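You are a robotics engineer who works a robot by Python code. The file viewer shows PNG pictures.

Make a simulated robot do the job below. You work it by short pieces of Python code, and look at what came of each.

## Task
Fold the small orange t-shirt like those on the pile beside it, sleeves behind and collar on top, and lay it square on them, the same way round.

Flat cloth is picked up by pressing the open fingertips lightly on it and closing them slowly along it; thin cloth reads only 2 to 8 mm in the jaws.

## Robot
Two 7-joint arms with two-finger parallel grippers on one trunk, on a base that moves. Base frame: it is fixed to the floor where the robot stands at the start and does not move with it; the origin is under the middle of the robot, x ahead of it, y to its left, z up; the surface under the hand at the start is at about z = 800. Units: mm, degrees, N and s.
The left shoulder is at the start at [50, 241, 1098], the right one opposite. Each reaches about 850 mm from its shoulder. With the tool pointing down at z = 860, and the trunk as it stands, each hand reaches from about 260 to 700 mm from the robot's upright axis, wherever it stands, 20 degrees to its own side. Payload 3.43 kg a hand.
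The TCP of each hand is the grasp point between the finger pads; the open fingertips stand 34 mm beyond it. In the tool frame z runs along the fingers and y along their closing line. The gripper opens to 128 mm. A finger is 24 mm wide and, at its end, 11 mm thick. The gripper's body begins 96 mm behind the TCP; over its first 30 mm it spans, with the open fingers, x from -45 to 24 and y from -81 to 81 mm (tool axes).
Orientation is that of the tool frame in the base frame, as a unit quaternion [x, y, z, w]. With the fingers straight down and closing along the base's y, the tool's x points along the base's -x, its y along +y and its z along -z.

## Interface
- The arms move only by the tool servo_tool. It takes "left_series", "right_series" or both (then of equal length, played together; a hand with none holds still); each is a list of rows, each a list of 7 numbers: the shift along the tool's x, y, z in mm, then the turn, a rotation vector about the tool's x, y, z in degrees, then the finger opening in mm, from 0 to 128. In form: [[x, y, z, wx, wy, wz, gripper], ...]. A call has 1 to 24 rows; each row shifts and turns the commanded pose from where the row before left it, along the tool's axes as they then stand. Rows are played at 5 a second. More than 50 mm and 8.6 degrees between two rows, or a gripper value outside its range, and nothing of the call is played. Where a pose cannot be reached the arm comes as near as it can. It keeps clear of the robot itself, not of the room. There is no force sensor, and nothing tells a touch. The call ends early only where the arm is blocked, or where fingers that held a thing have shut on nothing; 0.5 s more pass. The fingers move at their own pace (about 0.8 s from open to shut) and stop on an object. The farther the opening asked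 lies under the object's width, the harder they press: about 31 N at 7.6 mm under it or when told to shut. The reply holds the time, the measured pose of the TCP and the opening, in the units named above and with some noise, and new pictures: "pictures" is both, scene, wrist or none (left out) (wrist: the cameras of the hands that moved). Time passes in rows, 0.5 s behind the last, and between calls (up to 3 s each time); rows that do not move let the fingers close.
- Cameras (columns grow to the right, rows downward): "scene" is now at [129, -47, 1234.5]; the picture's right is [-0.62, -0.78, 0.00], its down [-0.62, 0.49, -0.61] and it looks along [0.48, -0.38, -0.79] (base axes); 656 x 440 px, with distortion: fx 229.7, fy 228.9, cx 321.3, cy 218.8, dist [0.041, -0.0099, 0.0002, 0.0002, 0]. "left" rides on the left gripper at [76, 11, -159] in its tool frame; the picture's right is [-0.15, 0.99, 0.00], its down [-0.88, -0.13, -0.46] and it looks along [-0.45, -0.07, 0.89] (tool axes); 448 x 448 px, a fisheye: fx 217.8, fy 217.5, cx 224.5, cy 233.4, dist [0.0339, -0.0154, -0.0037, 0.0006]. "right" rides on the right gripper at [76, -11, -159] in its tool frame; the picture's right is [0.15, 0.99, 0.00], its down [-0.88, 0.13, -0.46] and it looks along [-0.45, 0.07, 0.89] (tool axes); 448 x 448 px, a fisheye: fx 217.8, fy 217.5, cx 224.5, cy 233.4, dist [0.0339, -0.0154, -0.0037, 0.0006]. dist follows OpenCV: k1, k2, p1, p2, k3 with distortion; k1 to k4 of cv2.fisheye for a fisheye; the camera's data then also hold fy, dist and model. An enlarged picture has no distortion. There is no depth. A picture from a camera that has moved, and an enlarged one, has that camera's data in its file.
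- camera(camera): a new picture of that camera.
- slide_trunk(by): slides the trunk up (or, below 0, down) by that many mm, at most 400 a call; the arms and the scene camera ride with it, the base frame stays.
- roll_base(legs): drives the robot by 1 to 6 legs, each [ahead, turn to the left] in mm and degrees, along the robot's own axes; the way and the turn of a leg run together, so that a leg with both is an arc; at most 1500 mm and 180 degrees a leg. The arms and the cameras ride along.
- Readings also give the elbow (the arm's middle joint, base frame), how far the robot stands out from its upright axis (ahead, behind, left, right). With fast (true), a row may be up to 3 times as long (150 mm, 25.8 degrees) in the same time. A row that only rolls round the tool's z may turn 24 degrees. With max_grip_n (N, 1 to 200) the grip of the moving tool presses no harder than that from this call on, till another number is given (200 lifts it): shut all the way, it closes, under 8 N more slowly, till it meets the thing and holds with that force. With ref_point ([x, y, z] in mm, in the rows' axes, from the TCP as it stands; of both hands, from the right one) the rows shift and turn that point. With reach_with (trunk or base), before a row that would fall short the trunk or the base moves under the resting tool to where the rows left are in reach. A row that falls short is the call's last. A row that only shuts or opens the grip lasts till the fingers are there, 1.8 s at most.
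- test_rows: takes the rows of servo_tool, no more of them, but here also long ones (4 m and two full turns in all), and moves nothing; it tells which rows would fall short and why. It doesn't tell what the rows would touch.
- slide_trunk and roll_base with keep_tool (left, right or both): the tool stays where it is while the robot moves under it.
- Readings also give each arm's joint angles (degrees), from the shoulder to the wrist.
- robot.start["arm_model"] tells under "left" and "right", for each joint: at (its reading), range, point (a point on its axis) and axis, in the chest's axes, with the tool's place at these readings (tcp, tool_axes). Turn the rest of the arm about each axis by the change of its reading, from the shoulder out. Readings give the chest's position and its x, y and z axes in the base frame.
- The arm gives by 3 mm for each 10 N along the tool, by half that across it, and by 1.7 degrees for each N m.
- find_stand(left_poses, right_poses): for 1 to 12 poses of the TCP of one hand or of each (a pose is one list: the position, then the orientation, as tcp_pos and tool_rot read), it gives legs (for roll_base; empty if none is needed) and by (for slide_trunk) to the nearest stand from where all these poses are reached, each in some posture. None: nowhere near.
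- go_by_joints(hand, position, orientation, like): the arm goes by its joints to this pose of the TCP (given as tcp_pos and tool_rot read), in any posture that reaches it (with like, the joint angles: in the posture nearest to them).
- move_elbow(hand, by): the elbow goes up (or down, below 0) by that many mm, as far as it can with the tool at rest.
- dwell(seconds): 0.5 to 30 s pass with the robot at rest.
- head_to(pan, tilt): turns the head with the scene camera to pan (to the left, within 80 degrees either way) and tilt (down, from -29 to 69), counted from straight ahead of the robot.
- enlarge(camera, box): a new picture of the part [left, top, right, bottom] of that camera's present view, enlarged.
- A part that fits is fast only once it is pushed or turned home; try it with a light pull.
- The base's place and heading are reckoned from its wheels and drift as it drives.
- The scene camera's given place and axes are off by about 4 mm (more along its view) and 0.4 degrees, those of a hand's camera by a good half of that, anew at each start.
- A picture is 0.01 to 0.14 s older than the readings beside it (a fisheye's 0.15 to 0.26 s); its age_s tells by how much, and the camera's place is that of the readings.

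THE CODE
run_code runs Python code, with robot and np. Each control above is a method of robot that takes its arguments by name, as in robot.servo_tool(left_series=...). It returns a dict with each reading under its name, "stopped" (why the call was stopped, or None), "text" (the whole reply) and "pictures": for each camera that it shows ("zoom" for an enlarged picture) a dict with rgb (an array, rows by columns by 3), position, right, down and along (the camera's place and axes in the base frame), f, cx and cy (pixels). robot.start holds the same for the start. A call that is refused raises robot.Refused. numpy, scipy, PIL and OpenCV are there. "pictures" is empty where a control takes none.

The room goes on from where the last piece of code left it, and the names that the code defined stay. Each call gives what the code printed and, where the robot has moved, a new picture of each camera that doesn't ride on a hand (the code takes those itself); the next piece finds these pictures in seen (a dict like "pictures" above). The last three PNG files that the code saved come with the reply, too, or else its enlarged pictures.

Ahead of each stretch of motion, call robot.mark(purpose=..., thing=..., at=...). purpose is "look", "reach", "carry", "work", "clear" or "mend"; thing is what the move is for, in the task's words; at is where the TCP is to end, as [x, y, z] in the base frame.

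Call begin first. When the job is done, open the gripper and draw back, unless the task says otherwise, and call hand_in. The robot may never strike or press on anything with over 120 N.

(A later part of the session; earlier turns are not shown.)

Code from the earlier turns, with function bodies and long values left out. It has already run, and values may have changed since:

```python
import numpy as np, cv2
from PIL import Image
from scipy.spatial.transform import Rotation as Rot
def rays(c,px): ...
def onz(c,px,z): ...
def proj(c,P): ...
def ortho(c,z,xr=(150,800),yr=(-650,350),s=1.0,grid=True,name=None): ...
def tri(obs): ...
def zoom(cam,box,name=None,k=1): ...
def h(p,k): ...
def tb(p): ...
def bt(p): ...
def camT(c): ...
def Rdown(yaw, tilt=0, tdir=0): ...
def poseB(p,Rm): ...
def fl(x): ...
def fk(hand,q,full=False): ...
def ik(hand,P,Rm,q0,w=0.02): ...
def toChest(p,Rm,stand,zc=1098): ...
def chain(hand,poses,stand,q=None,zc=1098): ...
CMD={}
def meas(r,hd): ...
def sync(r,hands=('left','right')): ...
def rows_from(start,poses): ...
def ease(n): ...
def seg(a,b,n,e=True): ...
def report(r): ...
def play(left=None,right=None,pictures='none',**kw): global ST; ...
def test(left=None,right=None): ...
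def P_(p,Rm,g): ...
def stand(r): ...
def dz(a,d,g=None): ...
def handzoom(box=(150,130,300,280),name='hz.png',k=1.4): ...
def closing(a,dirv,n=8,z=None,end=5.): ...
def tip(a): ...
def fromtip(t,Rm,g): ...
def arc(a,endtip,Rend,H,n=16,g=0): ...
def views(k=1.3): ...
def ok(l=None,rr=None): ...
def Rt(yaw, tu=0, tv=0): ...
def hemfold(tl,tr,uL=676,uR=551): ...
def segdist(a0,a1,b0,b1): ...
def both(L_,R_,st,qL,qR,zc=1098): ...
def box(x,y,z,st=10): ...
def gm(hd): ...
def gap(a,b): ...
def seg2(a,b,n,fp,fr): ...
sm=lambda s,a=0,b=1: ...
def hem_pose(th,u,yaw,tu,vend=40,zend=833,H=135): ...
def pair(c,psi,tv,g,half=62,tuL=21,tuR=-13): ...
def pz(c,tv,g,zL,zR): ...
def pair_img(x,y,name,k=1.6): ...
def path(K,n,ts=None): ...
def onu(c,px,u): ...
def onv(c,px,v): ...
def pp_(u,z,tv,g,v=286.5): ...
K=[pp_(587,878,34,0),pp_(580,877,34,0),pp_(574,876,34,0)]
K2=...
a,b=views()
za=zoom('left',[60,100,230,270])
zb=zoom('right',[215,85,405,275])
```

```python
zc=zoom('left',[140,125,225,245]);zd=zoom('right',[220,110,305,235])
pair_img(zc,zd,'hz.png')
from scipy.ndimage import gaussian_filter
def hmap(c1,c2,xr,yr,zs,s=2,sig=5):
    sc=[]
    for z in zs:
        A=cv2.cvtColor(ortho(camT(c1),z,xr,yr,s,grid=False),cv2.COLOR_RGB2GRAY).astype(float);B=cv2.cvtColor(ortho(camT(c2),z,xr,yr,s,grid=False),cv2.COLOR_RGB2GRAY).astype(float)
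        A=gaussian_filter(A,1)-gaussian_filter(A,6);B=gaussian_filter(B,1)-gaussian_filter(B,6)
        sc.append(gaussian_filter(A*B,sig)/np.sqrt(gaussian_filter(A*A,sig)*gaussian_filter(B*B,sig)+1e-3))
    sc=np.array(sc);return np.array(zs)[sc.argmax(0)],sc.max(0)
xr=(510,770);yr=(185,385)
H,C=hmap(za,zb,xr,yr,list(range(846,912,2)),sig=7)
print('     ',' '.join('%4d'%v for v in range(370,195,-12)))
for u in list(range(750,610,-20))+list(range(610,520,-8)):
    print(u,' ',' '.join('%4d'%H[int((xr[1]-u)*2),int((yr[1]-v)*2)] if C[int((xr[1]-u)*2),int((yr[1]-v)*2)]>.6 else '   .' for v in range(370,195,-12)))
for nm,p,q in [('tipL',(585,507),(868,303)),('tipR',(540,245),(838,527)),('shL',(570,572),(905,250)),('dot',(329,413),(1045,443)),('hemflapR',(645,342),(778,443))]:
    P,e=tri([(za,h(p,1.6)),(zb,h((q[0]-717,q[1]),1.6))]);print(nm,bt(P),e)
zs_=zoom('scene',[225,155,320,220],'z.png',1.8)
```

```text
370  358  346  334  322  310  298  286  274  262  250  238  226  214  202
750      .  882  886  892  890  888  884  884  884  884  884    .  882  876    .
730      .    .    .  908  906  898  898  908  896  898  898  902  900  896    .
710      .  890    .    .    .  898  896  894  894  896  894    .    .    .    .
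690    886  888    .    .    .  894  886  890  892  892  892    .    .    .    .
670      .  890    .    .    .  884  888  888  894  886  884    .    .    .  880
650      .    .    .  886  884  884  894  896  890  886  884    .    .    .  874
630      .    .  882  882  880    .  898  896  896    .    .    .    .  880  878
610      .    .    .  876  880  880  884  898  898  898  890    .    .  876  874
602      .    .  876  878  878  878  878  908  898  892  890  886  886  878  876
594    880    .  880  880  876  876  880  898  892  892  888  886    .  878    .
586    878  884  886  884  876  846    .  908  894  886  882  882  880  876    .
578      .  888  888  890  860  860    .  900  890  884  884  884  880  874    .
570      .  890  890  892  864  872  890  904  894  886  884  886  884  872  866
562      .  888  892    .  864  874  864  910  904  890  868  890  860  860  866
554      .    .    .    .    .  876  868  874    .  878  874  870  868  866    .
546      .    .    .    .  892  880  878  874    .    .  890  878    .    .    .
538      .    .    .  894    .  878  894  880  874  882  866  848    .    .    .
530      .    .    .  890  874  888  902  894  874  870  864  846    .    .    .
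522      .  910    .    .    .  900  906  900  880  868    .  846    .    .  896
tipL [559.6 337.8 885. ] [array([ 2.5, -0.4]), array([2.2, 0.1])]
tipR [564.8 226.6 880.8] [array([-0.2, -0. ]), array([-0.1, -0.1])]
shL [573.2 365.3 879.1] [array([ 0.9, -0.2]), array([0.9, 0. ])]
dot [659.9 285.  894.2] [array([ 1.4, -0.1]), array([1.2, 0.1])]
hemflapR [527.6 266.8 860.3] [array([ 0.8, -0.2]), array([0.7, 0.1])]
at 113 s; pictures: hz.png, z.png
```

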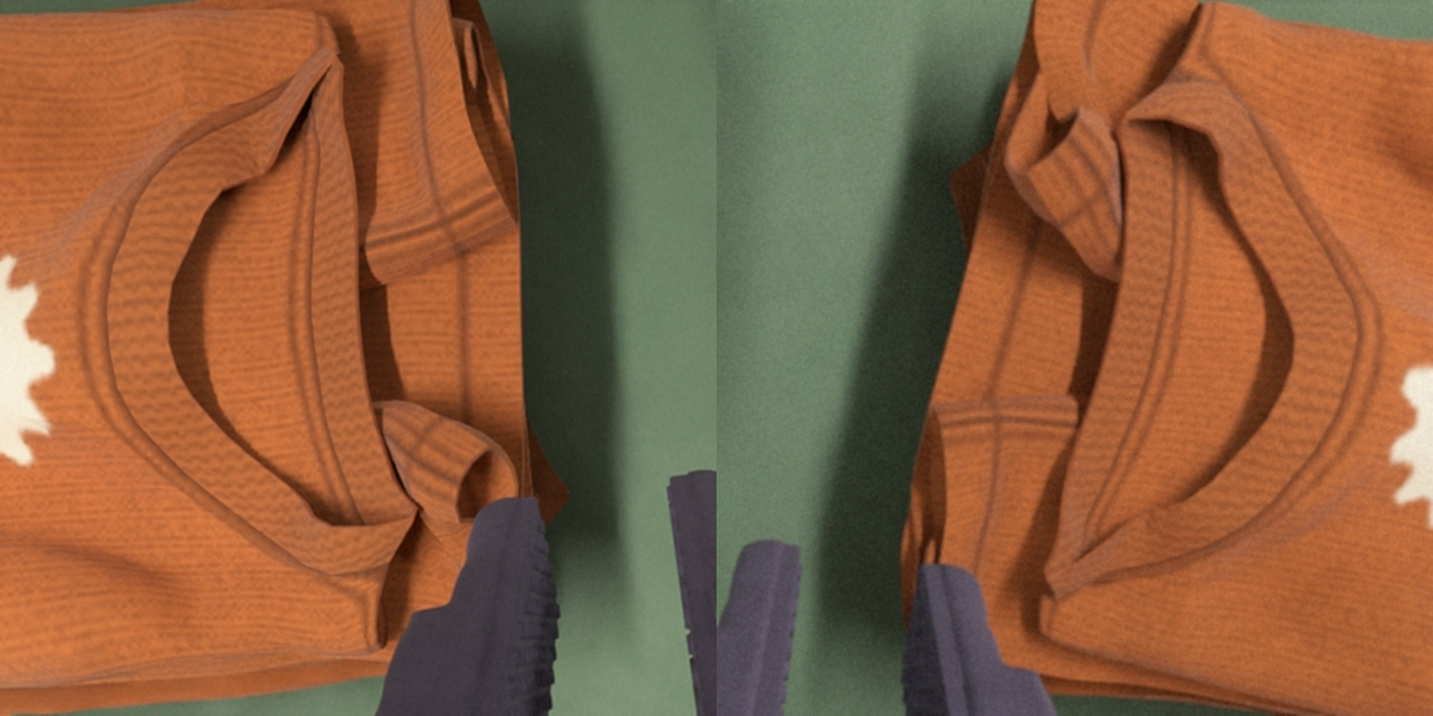

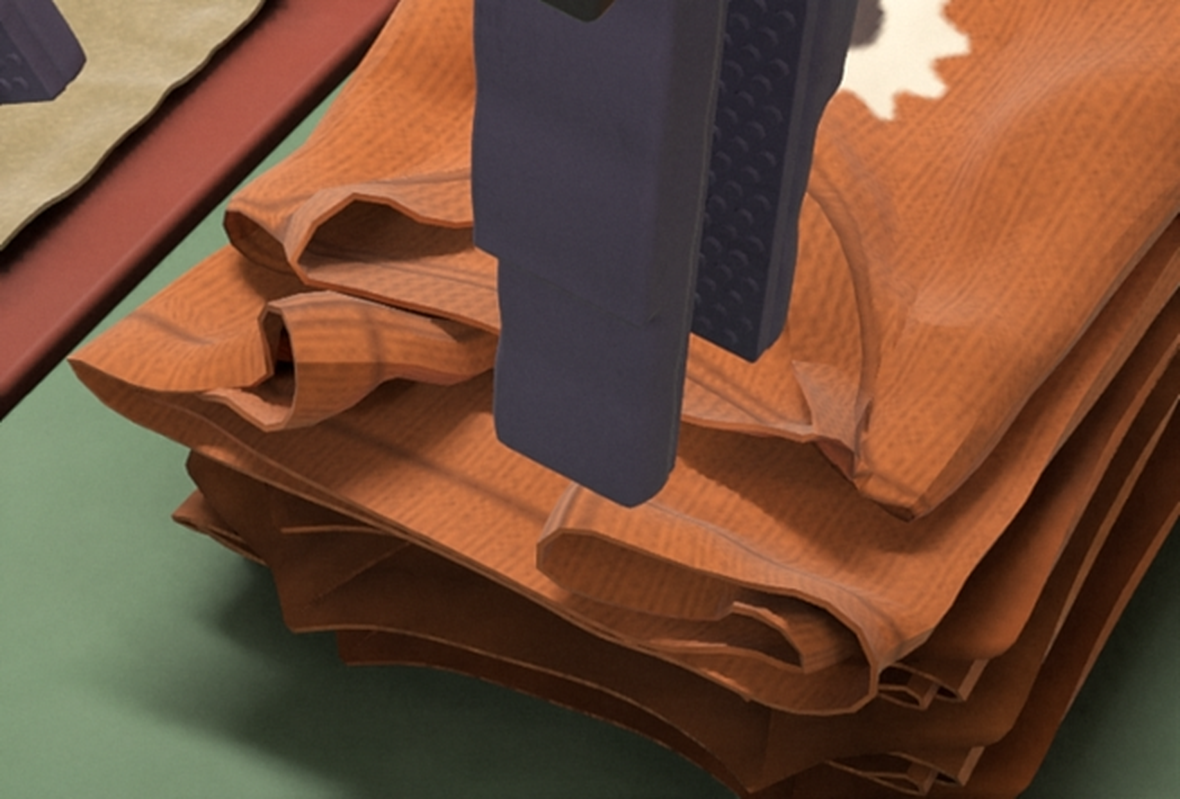

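```python
def edge3d(cs,pxs,ch,line):
    # intersect scene rays with the plane through the hand camera and an image line
    out=[]
    c1=camT(ch);d=rays(c1,line);n=np.cross(d[0],d[1]);c2=camT(cs)
    for r_ in rays(c2,pxs):
        t=((c1['position']-c2['position'])@n)/(r_@n);out.append(c2['position']+r_*t)
    return np.array(out)
print('back collar L',edge3d(zs_,h([(320,283),(420,305),(495,330)],1.8),zc,h([(412,500),(368,370)],1.6)))
print('back collar R',edge3d(zs_,h([(688,418),(750,431),(810,437)],1.8),zc,h([(360,300),(345,110)],1.6)))
print('hem',edge3d(zs_,h([(300,485),(420,543),(560,615)],1.8),zc,h([(527,450),(518,220)],1.6)))
P,e=tri([(zs_,h((300,272),1.8)),(zc,h((417,513),1.6)),(zd,h((1125-717,122),1.6))]);print('tipL',bt(P),e)
P,e=tri([(zs_,h((540,548),1.8)),(zc,h((518,222),1.6)),(zd,h((930-717,408),1.6))]);print('flapR',bt(P),e)
P,e=tri([(zc,h((378,403),1.6)),(zd,h((1116-717,278),1.6))]);print('flapL edge',bt(P),e)
P,e=tri([(zc,h((366,245),1.6)),(zd,h((1076-717,410),1.6))]);print('flapR edge',bt(P),e)
ortho(camT(zc),872,xr=(510,640),yr=(200,380),s=5,name='o.png');
```

```text
back collar L [[558.1 335.9 884.9]
 [561.8 317.2 883.3]
 [565.1 304.1 879.3]]
back collar R [[566.  265.4 871.5]
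 [563.7 250.5 876.3]
 [560.8 236.  883.3]]
hem [[534.3 332.2 856.2]
 [531.6 304.4 855.2]
 [528.8 273.4 852.4]]
tipL [556.5 335.9 889.9] [array([ 4.4, -2.4]), array([1.7, 2.2]), array([-2.4, -0.3])]
flapR [524.9 269.3 875.9] [array([ 2.5, -0.3]), array([ 1.6, -0.9]), array([ 0.8, -2.1])]
flapL edge [566.4 306.3 872.1] [array([ 0.2, -0.1]), array([ 0.3, -0.1])]
flapR edge [559.5 272.6 887.4] [array([ 1.5, -0.2]), array([1.5, 0.1])]
at 113 s; pictures: o.png
```

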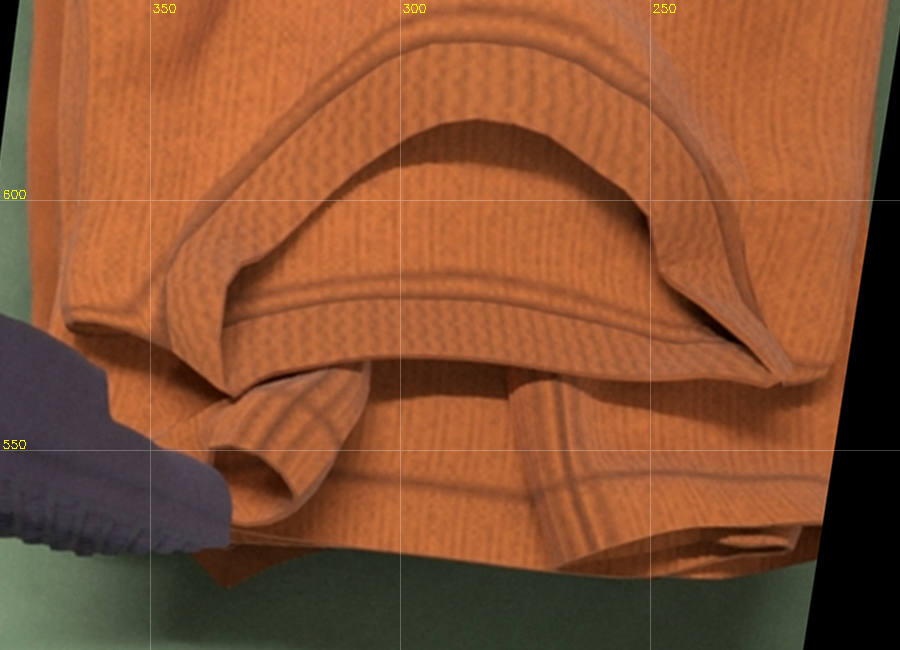

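```python
RE=Rdown(90,60,0);nrm=np.array([0.5,0,0.866])
def eg(u,z,g,w=None,v=291):
    w=g if w is None else w
    return fromtip(np.array([u,v,z])+nrm*w/2,RE,g)
def segtip(a,b,n,fp,fr):
    out=[];rv=Rot.from_matrix(a[1].T@b[1]).as_rotvec();t0,t1=tip(a),tip(b)
    for s in np.arange(1,n+1)/n:
        f=np.array(fp(s))*np.ones(3)
        out.append(fromtip(t0+(t1-t0)*f,a[1]@Rot.from_rotvec(rv*fr(s)).as_matrix(),a[2]+(b[2]-a[2])*s))
    return out
l=segtip(CMD['left'],eg(543,886,26),12,lambda s:(sm(s,.1,1),sm(s,.15,.8),sm(s,.35,1)),lambda s:sm(s,0.05,.95))+[eg(551,876,26),eg(556,871,26),eg(559,869.5,26)]
Rc=fromtip((625,135,975),Rdown(-90,25,90),60)
rr=segtip(CMD['right'],Rc,10,lambda s:(sm(s,.1,1),sm(s,0,.7),sm(s)),lambda s:sm(s));rr+=[rr[-1]]*5
g=[round(gap(a,b)) for a,b in zip(l,rr)];print(g)
rest=[eg(584,869,26),eg(584,869,0,2),eg(560,882,0,2),eg(525,890,26)]
if min(g)>20 and ok(l+rest,rr+[rr[-1]]*4):
    robot.mark(purpose='reach',thing='collar of the folded t-shirt',at=fl(tb(eg(584,869,26)[0])))
    r=play(l,rr);a,b=views()
    zs_=zoom('scene',[215,130,345,225],'z.png',1.8)
    za=zoom('left',[150,130,300,280]);zb=zoom('right',[130,20,330,200]);pair_img(za,zb,'hz.png')
```

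```text
[51, 61, 71, 88, 113, 144, 152, 145, 141, 140, 141, 142, 144, 144, 144]
left hand would fall short: row 19 (row 19: joint 4 at its end (1 is at the shoulder); short by 11.0 mm and 0.0 degrees; the last pose is in reach with the trunk moved by 50.0 mm; with reach_with the robot looks for a place from which the rows are in reach)
at 113 s; pictures: scene
```

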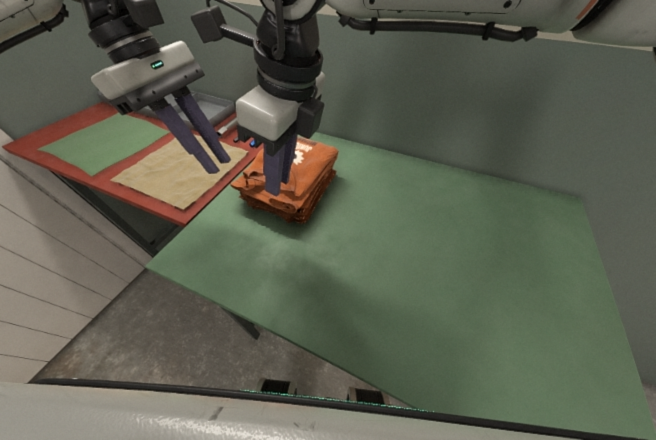

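```python
rest=[eg(584,869,26),eg(584,869,0,2),eg(560,882,0,2),eg(560,878,26),fromtip((540,291,905),Rdown(90,52,0),26)]
if ok(l+rest,rr+[rr[-1]]*5):
    robot.mark(purpose='reach',thing='collar of the folded t-shirt',at=fl(tb(eg(584,869,26)[0])))
    r=play(l,rr);a,b=views()
    zs_=zoom('scene',[215,130,345,225],'z.png',1.8)
    za=zoom('left',[150,130,300,280]);zb=zoom('right',[130,20,330,200]);pair_img(za,zb,'hz.png')
```

```text
every row is in reach
t 115.9 stopped None chest [ 130.3  -19.6 1097.6]
left [535.2 291.6 897.6] err [-0.9  0.6 -0.2] ang 0.2 grip 25.5 [  50.   63.  -68.  138. -164.   60.  -24.]
right [ 625.   120.5 1005.5] err [-0.  -0.1 -0.3] ang 0.2 grip 59.8 [108.  29. -94.  89. -69.  71. -12.]
at 116 s; pictures: scene, hands.png, z.png, hz.png
```

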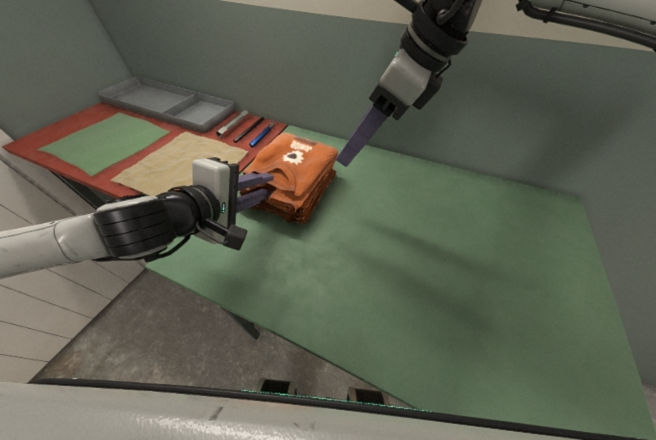

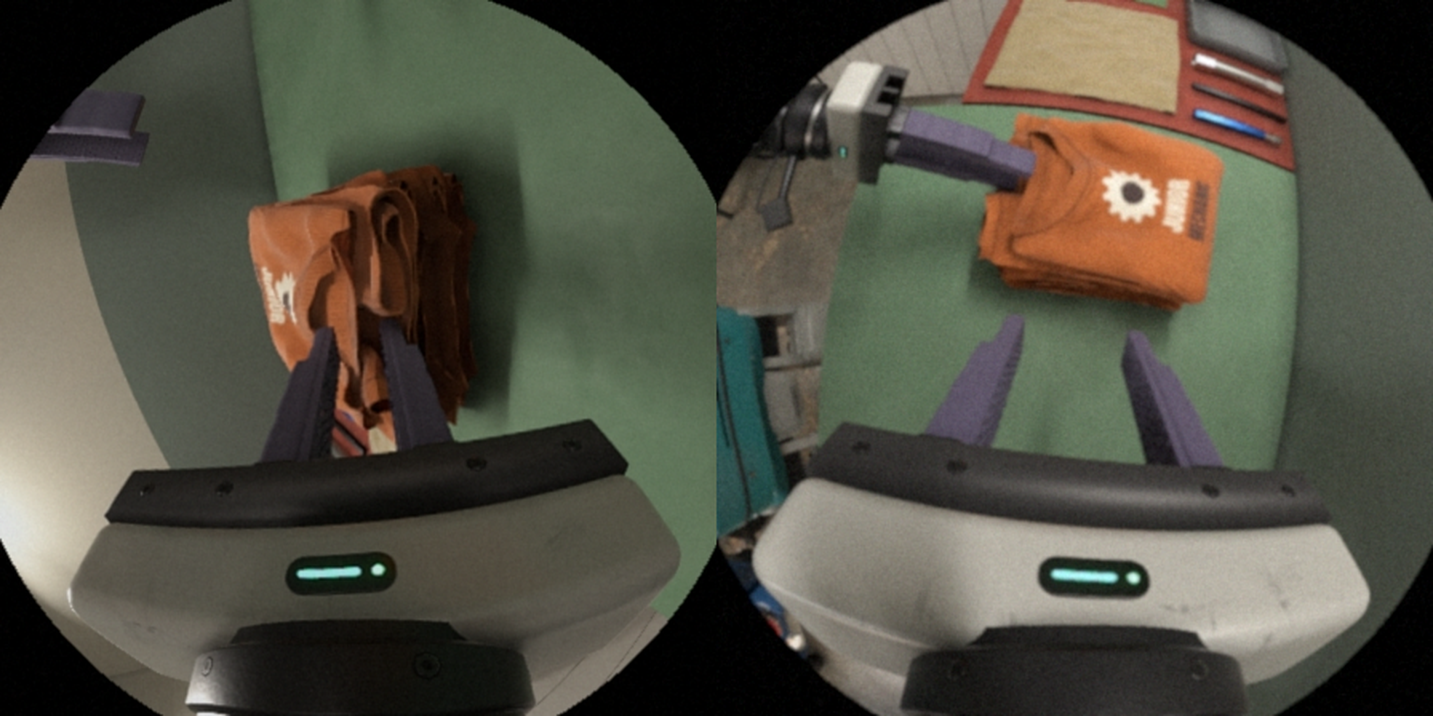

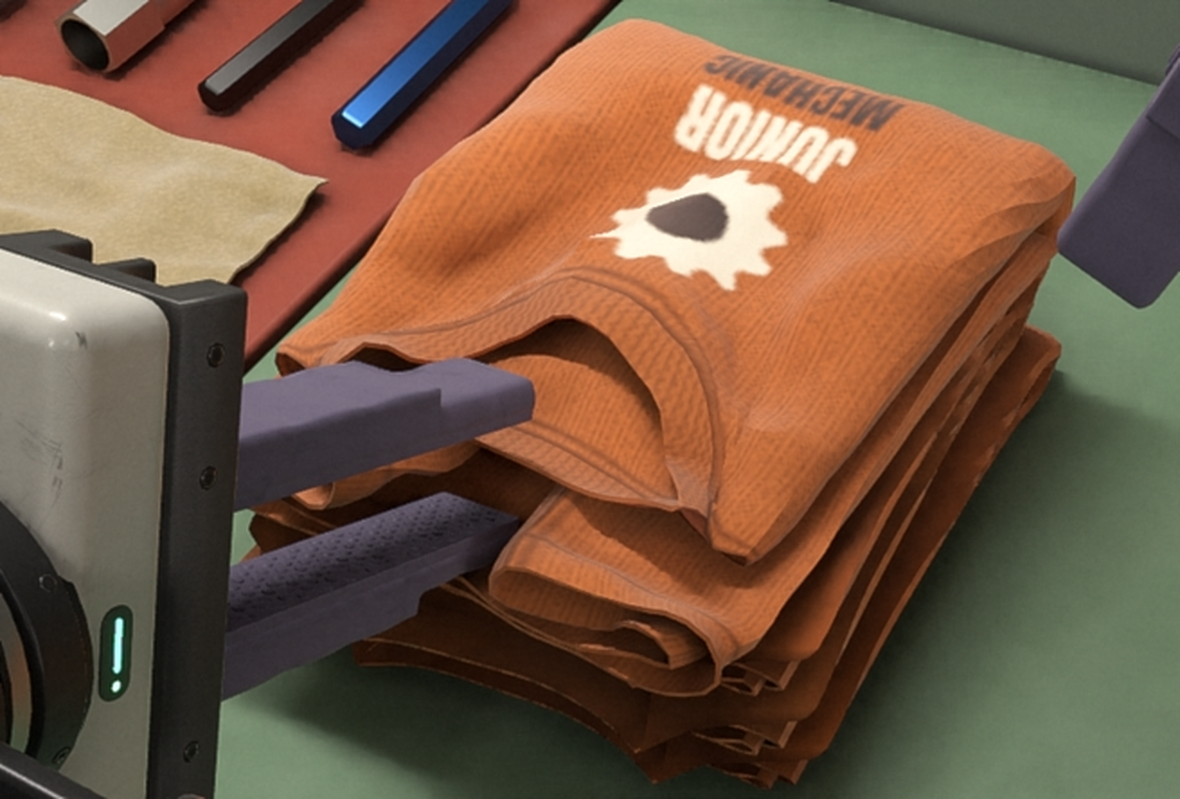

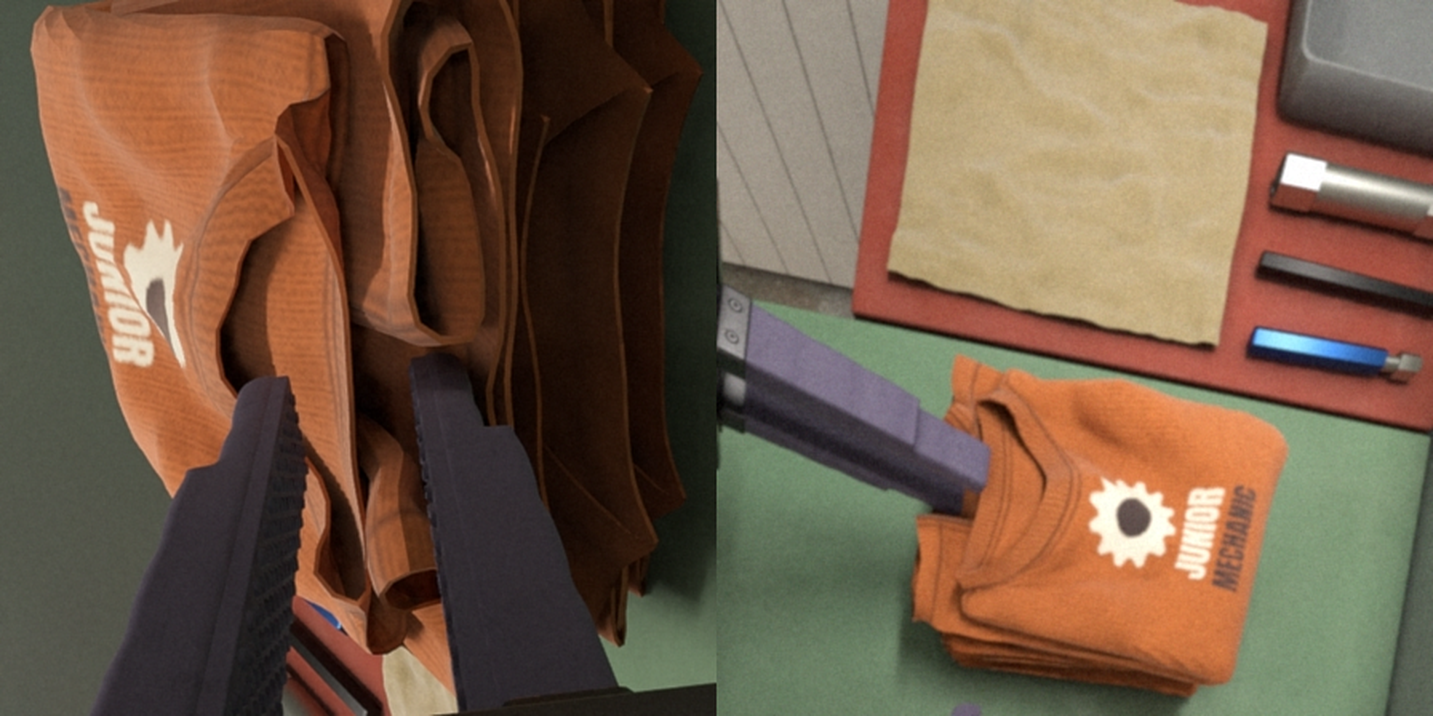

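```python
l=[eg(566,869,26),eg(576,869,26),eg(584,869,26),eg(584,869,19,26),eg(584,869,12,19),eg(584,869.5,5,13),eg(584,870,0,6),eg(584,870,0,2),eg(584,870,0,2)]
l2=[eg(583,875,0,2),eg(579,880,0,2),eg(573,883,0,2)]
if ok(l+l2+[eg(561,882,0,2),eg(560,874,0,2)]):
    r=play(l,max_grip_n=10)
    robot.mark(purpose='work',thing='collar of the folded t-shirt, drawn even with the hem',at=fl(tb(eg(560,876,0,2)[0])))
    r=play(l2)
    zs2=zoom('scene',[215,130,345,225],'z.png',1.8)
    za2=zoom('left',[150,130,300,280]);zb2=zoom('right',[130,20,330,200]);pair_img(za2,zb2,'hz.png')
```

```text
every row is in reach
t 119.3 stopped None chest [ 130.2  -19.7 1098.4]
left [554.5 291.4 888.4] err [-0.5  0.4  0.5] ang 0.2 grip 2.1 [  44.   58.  -61.  134. -164.   60.  -30.]
right [ 625.   120.7 1006.2] err [0.  0.1 0.4] ang 0.2 grip 59.8 [108.  29. -94.  89. -69.  71. -12.]
t 120.2 stopped None chest [ 130.1  -19.8 1098.4]
left [543.8 291.9 901.3] err [-0.3  0.9  0.4] ang 0.2 grip 2.1 [  45.   60.  -60.  137. -162.   62.  -30.]
right [ 624.9  120.8 1006.2] err [-0.1  0.2  0.4] ang 0.2 grip 59.8 [108.  29. -94.  89. -69.  71. -12.]
at 121 s; pictures: scene, z.png, hz.png
```

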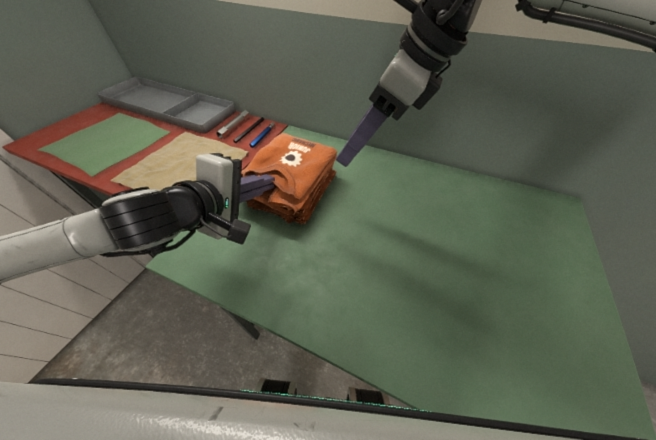

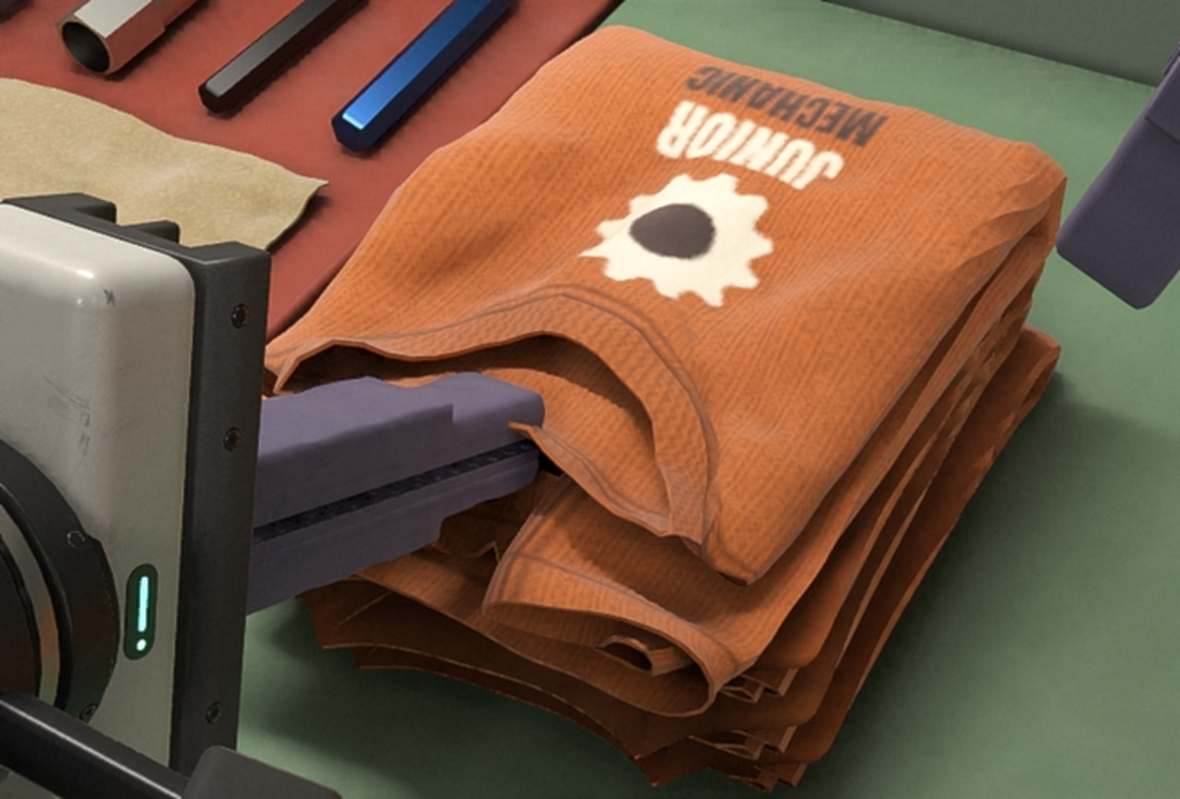

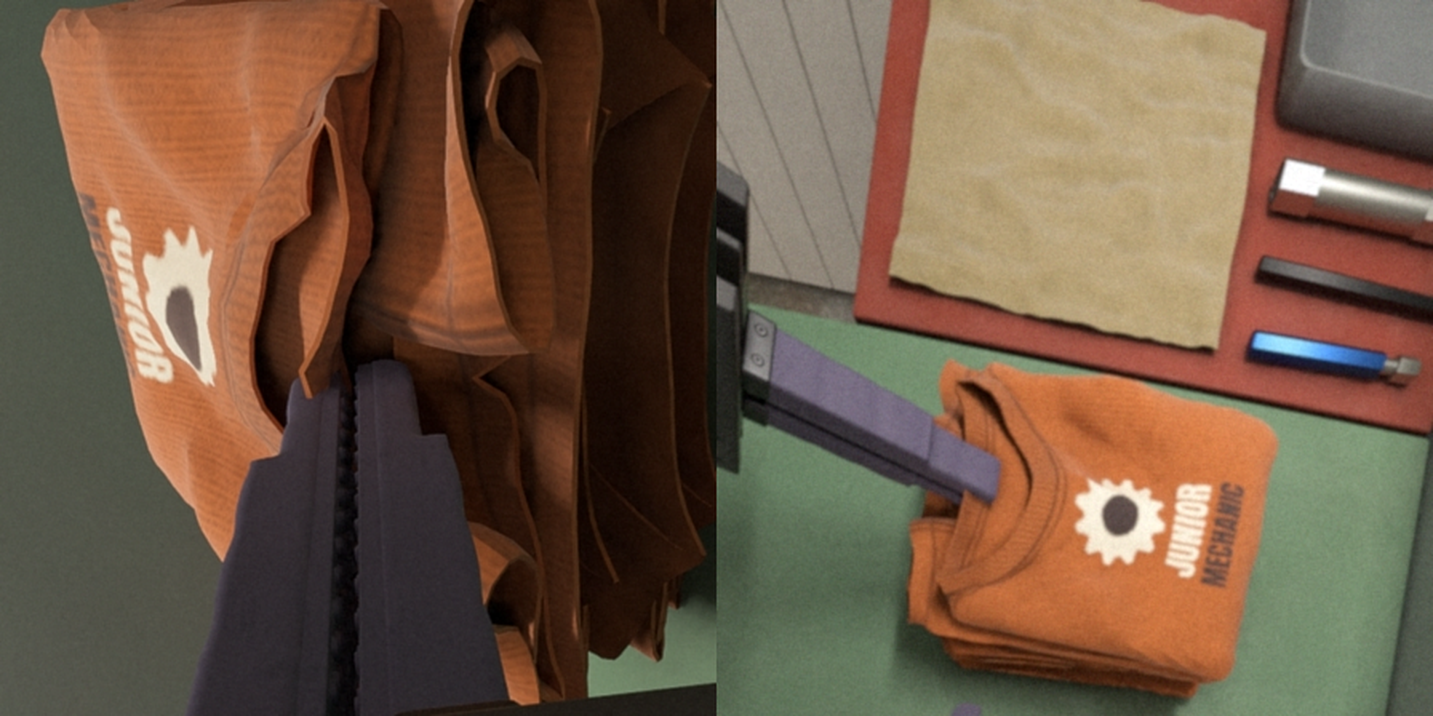

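```python
A_=ortho(camT(zb),866,xr=(490,790),yr=(170,400),s=2.8);B_=ortho(camT(zb2),866,xr=(490,790),yr=(170,400),s=2.8)
Image.fromarray(np.hstack([A_,B_])).save('o.png')
for nm,p,q,z in [('hem flap R',(492,580),(484,607),868),('hem corner R',(720,690),(712,705),858),('hem mid',(620,680),(620,700),854),('fold R',(1075,180),(1066,178),880),('shoulder R',(750,562),(750,584),872)]:
    print(nm,bt(onz(zs_,h(p,1.8),z))[0],bt(onz(zs2,h(q,1.8),z))[0])
for c1,p,c2,q in [(zs_,(688,217),zb,(1133-717,517)),(zs2,(672,230),zb2,(1119-717,515))]:
    P,e=tri([(c1,h(p,1.8)),(c2,h(q,1.6))]);print('dot',bt(P),e)
```

```text
hem flap R [531.6 276.1 868. ] [523.5 273.6 868. ]
hem corner R [529.7 209.8 858. ] [525.3 209.8 858. ]
hem mid [525.1 236.7 854. ] [520.  233.9 854. ]
fold R [734.7 194.9 880. ] [735.8 198.2 880. ]
shoulder R [560.9 216.2 872. ] [554.9 213.1 872. ]
dot [661.6 286.7 888.8] [array([-0.2, -0. ]), array([-0. ,  0.1])]
dot [652.3 286.  891.4] [array([0.8, 0.5]), array([ 0. , -0.6])]
at 121 s; pictures: o.png
```

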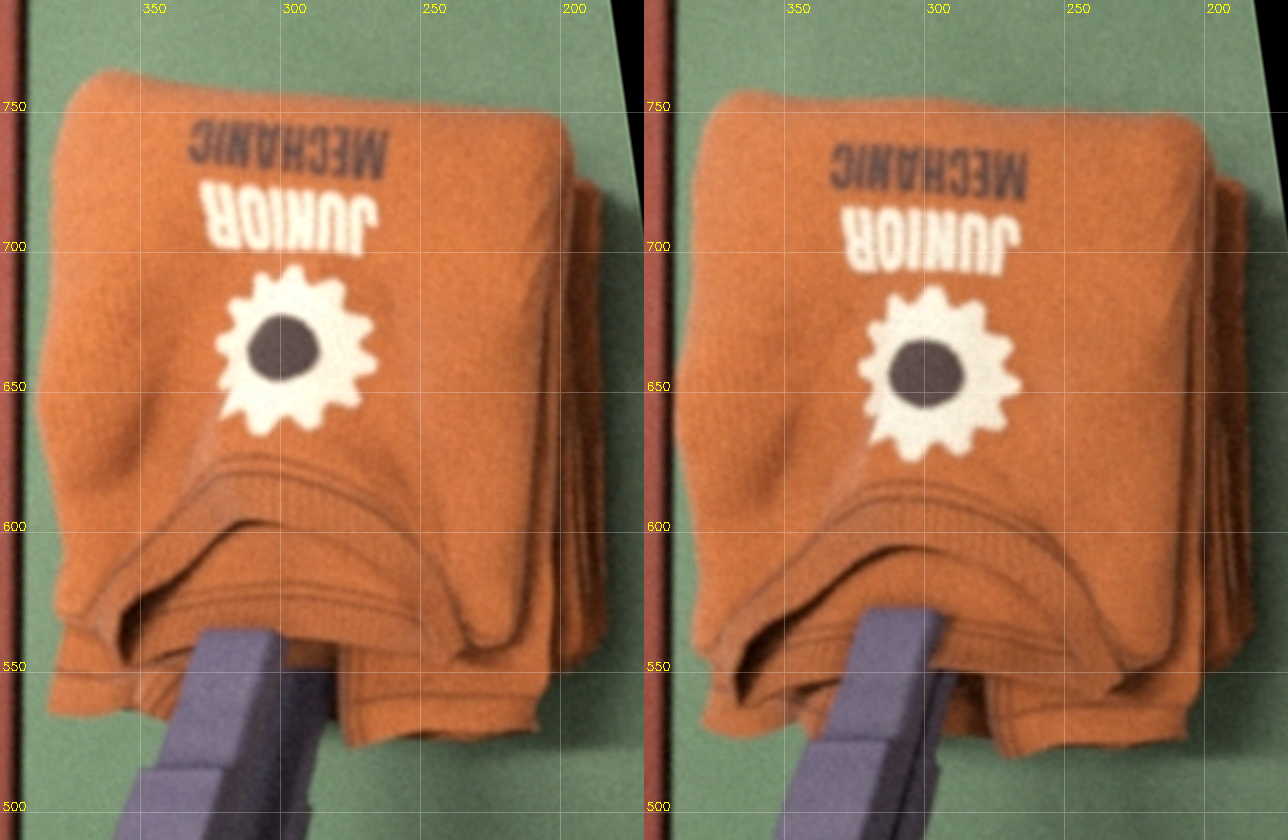

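```python
l=[eg(570,880,0,2),eg(568.5,876,0,2)]
l2=[eg(568.5,875,12,2),eg(568.5,874.5,22,12),eg(568,874,22),eg(562,877,22),eg(554,882,22),fromtip((551,291,899),Rdown(90,57,0),22),fromtip((547,291,910),Rdown(90,52,0),22)]
Lc=fromtip((545,405,1000),Rdown(90,18,-60),80)
l2+=segtip(l2[-1],Lc,10,lambda s:(sm(s),sm(s,.15,1),sm(s,0,.85)),lambda s:sm(s))
print([round(gap(a,CMD['right'])) for a in l2])
if ok(l+l2):
    r=play(l)
    robot.mark(purpose='clear',thing='folded t-shirt on the pile',at=fl(tb(Lc[0])))
    r=play(l2,max_grip_n=200)
    a,b=views()
    zs3=zoom('scene',[215,125,355,235],'z.png',1.8)
    A_=ortho(camT(zoom('right',[130,20,330,200])),875,xr=(490,790),yr=(170,400),s=2.8);B_=ortho(camT(a),875,xr=(490,790),yr=(170,400),s=2.8)
    Image.fromarray(np.hstack([B_,A_])).save('o.png')
```

```text
[145, 144, 142, 142, 142, 141, 139, 138, 140, 149, 163, 179, 185, 192, 203, 214, 223]
every row is in reach
t 121.2 stopped None chest [ 130.3  -19.7 1098.4]
left [539.3 291.1 894.2] err [-0.3  0.1  0.3] ang 0.3 grip 2.1 [  43.   60.  -60.  137. -164.   61.  -29.]
right [ 625.   120.7 1006.1] err [0.  0.1 0.3] ang 0.2 grip 59.8 [108.  29. -94.  89. -69.  71. -12.]
t 125.1 stopped None chest [ 130.4  -19.7 1098.5]
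left [ 538.9  414.7 1032.9] err [-0.9  0.6  0.6] ang 0.2 grip 80.1 [ 90.  47. -59.  77. -83. 108. -75.]
right [ 625.1  120.8 1006. ] err [0.1 0.2 0.2] ang 0.2 grip 59.8 [108.  29. -94.  89. -69.  71. -12.]
at 125 s; pictures: scene, hands.png, z.png, o.png
```

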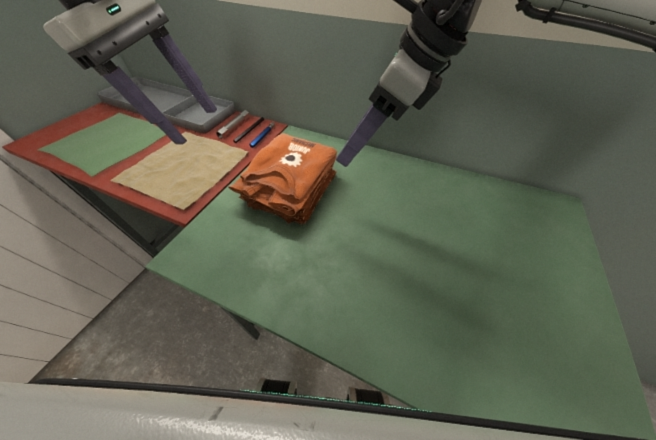

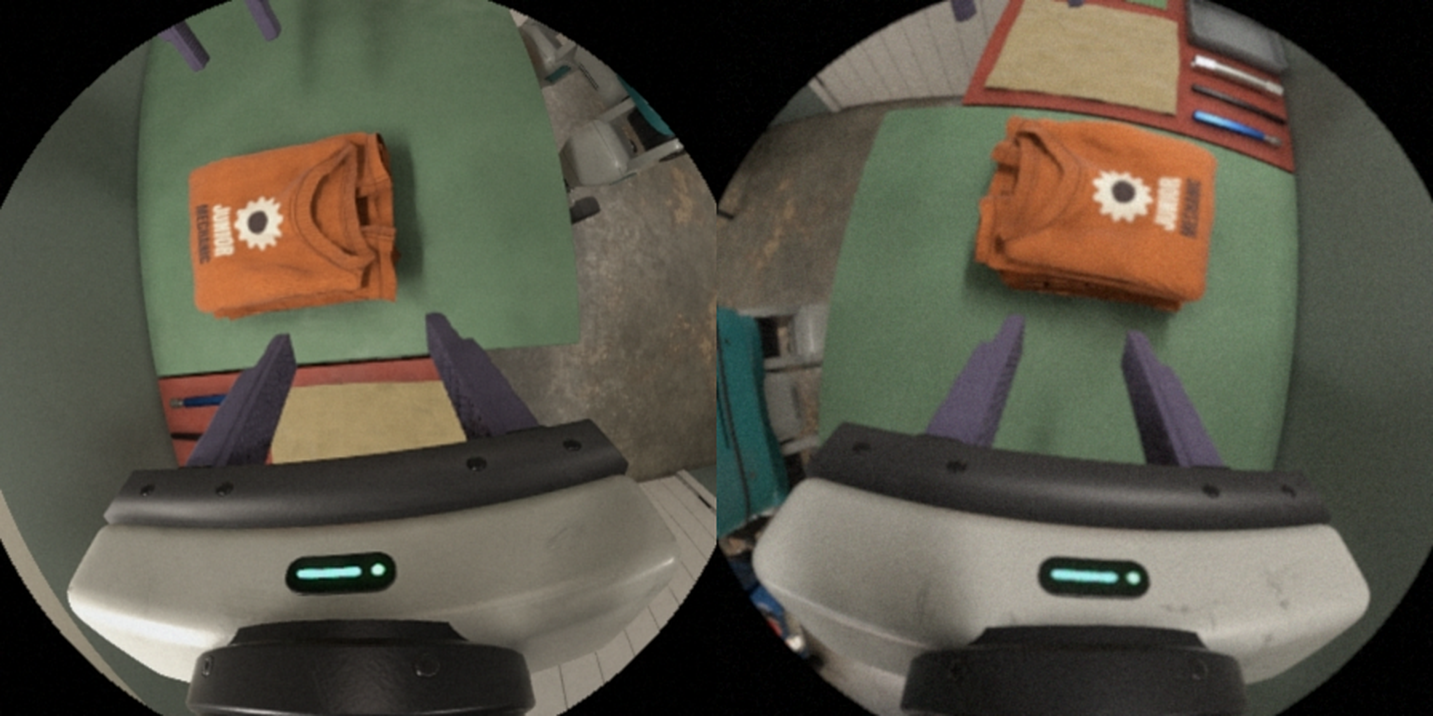

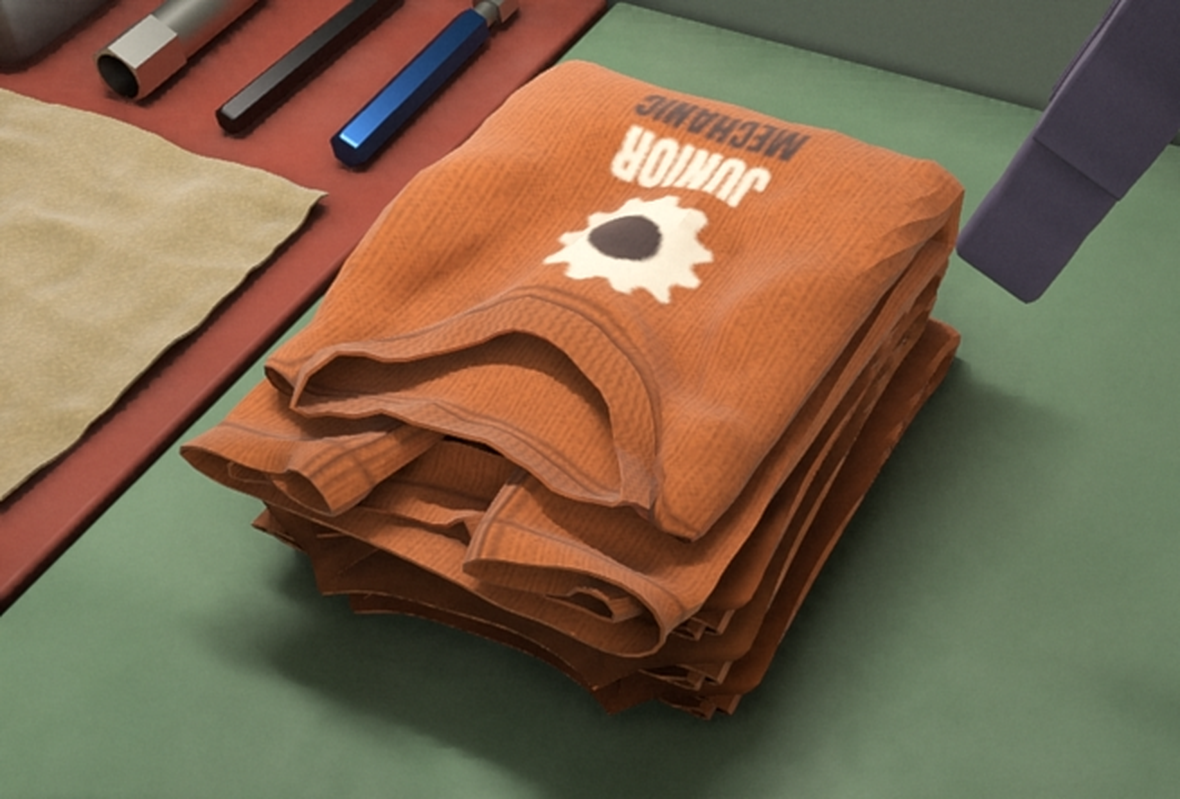

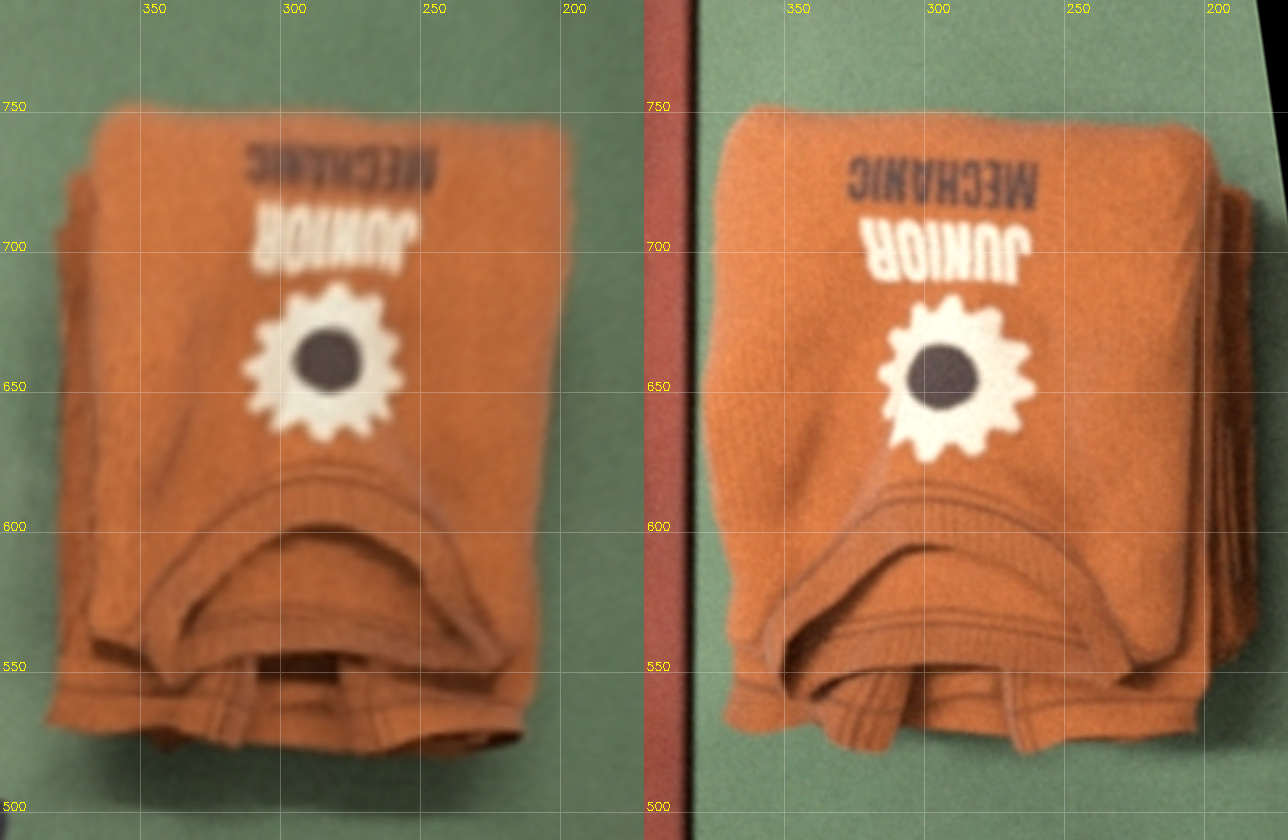

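```python
Lc=fromtip((480,440,1040),Rdown(90,10,-60),128);Rc=fromtip((540,50,1035),Rdown(-90,15,90),128)
l=seg(CMD['left'],Lc,6);rr=seg(CMD['right'],Rc,6)
if ok(l,rr):
    robot.mark(purpose='clear',thing='folded t-shirt on the pile',at=fl(tb(Lc[0])))
    r=play(l,rr)
zs4=zoom('scene',[215,125,355,235],'z.png',1.6)
print('change since release',np.abs(cv2.GaussianBlur(zs4['rgb'],(9,9),0).astype(int)-cv2.GaussianBlur(zs3['rgb'],(9,9),0))[60:380,120:500].mean())
a,b=views()
```

```text
every row is in reach
t 126.7 stopped None chest [ 130.4  -19.7 1097.9]
left [ 476.2  445.6 1073.6] err [-0.9  0.5  0.1] ang 0.3 grip 128.1 [110.  55. -80.  82. -73. 110. -75.]
right [ 539.9   41.  1068. ] err [-0.1 -0.2  0.2] ang 0.2 grip 127.7 [121.  36. -91. 104. -61.  85.   0.]
change since release 2.428503289473684
at 127 s; pictures: scene, z.png, hands.png
```

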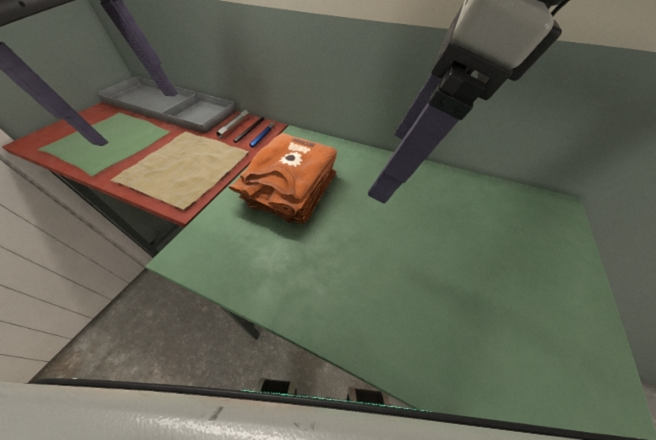

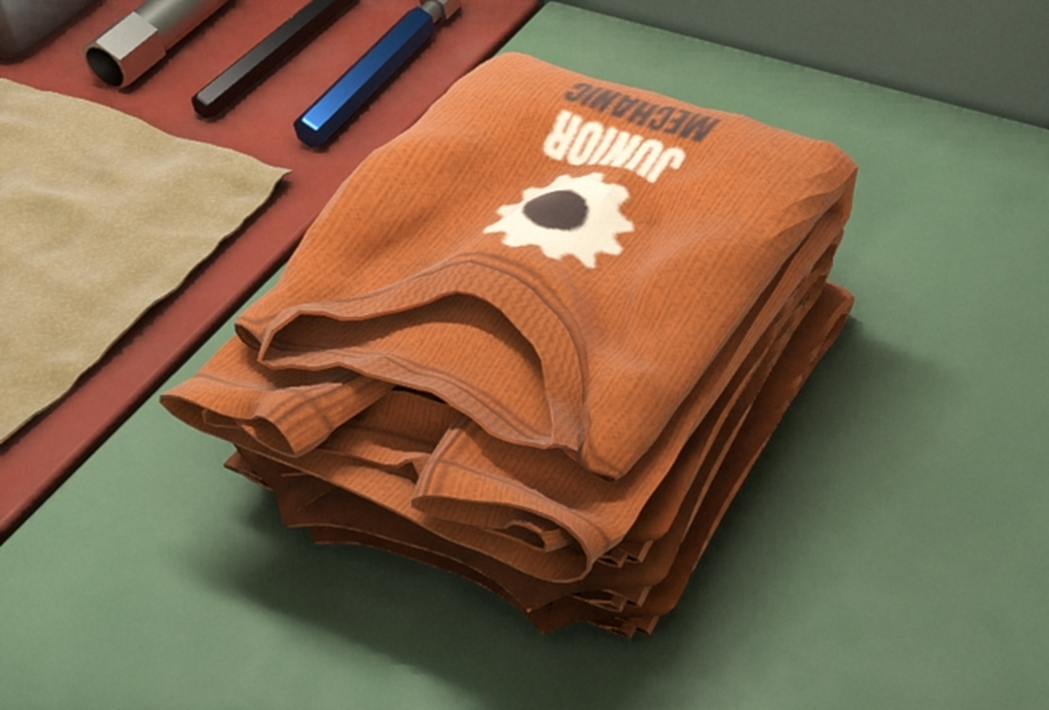

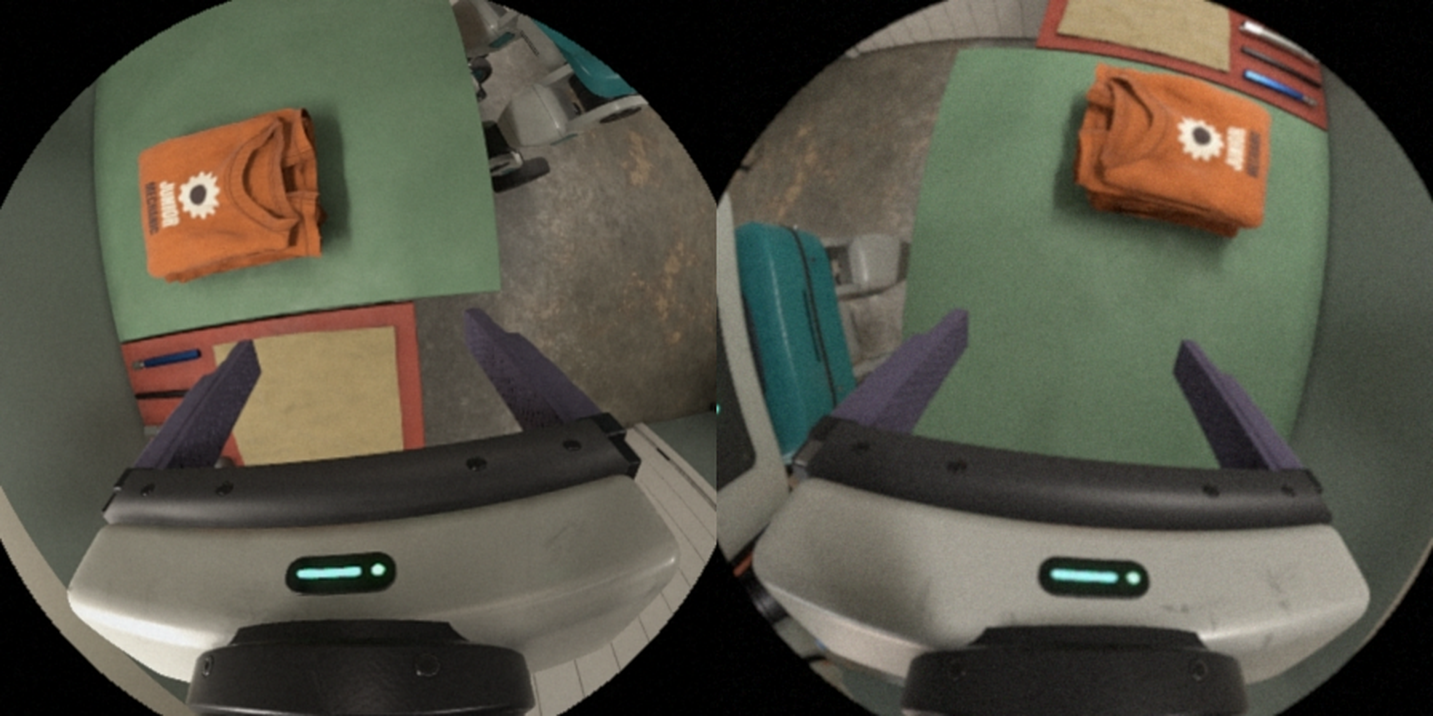

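Request:
hand_in()

```text
Handed in.
```

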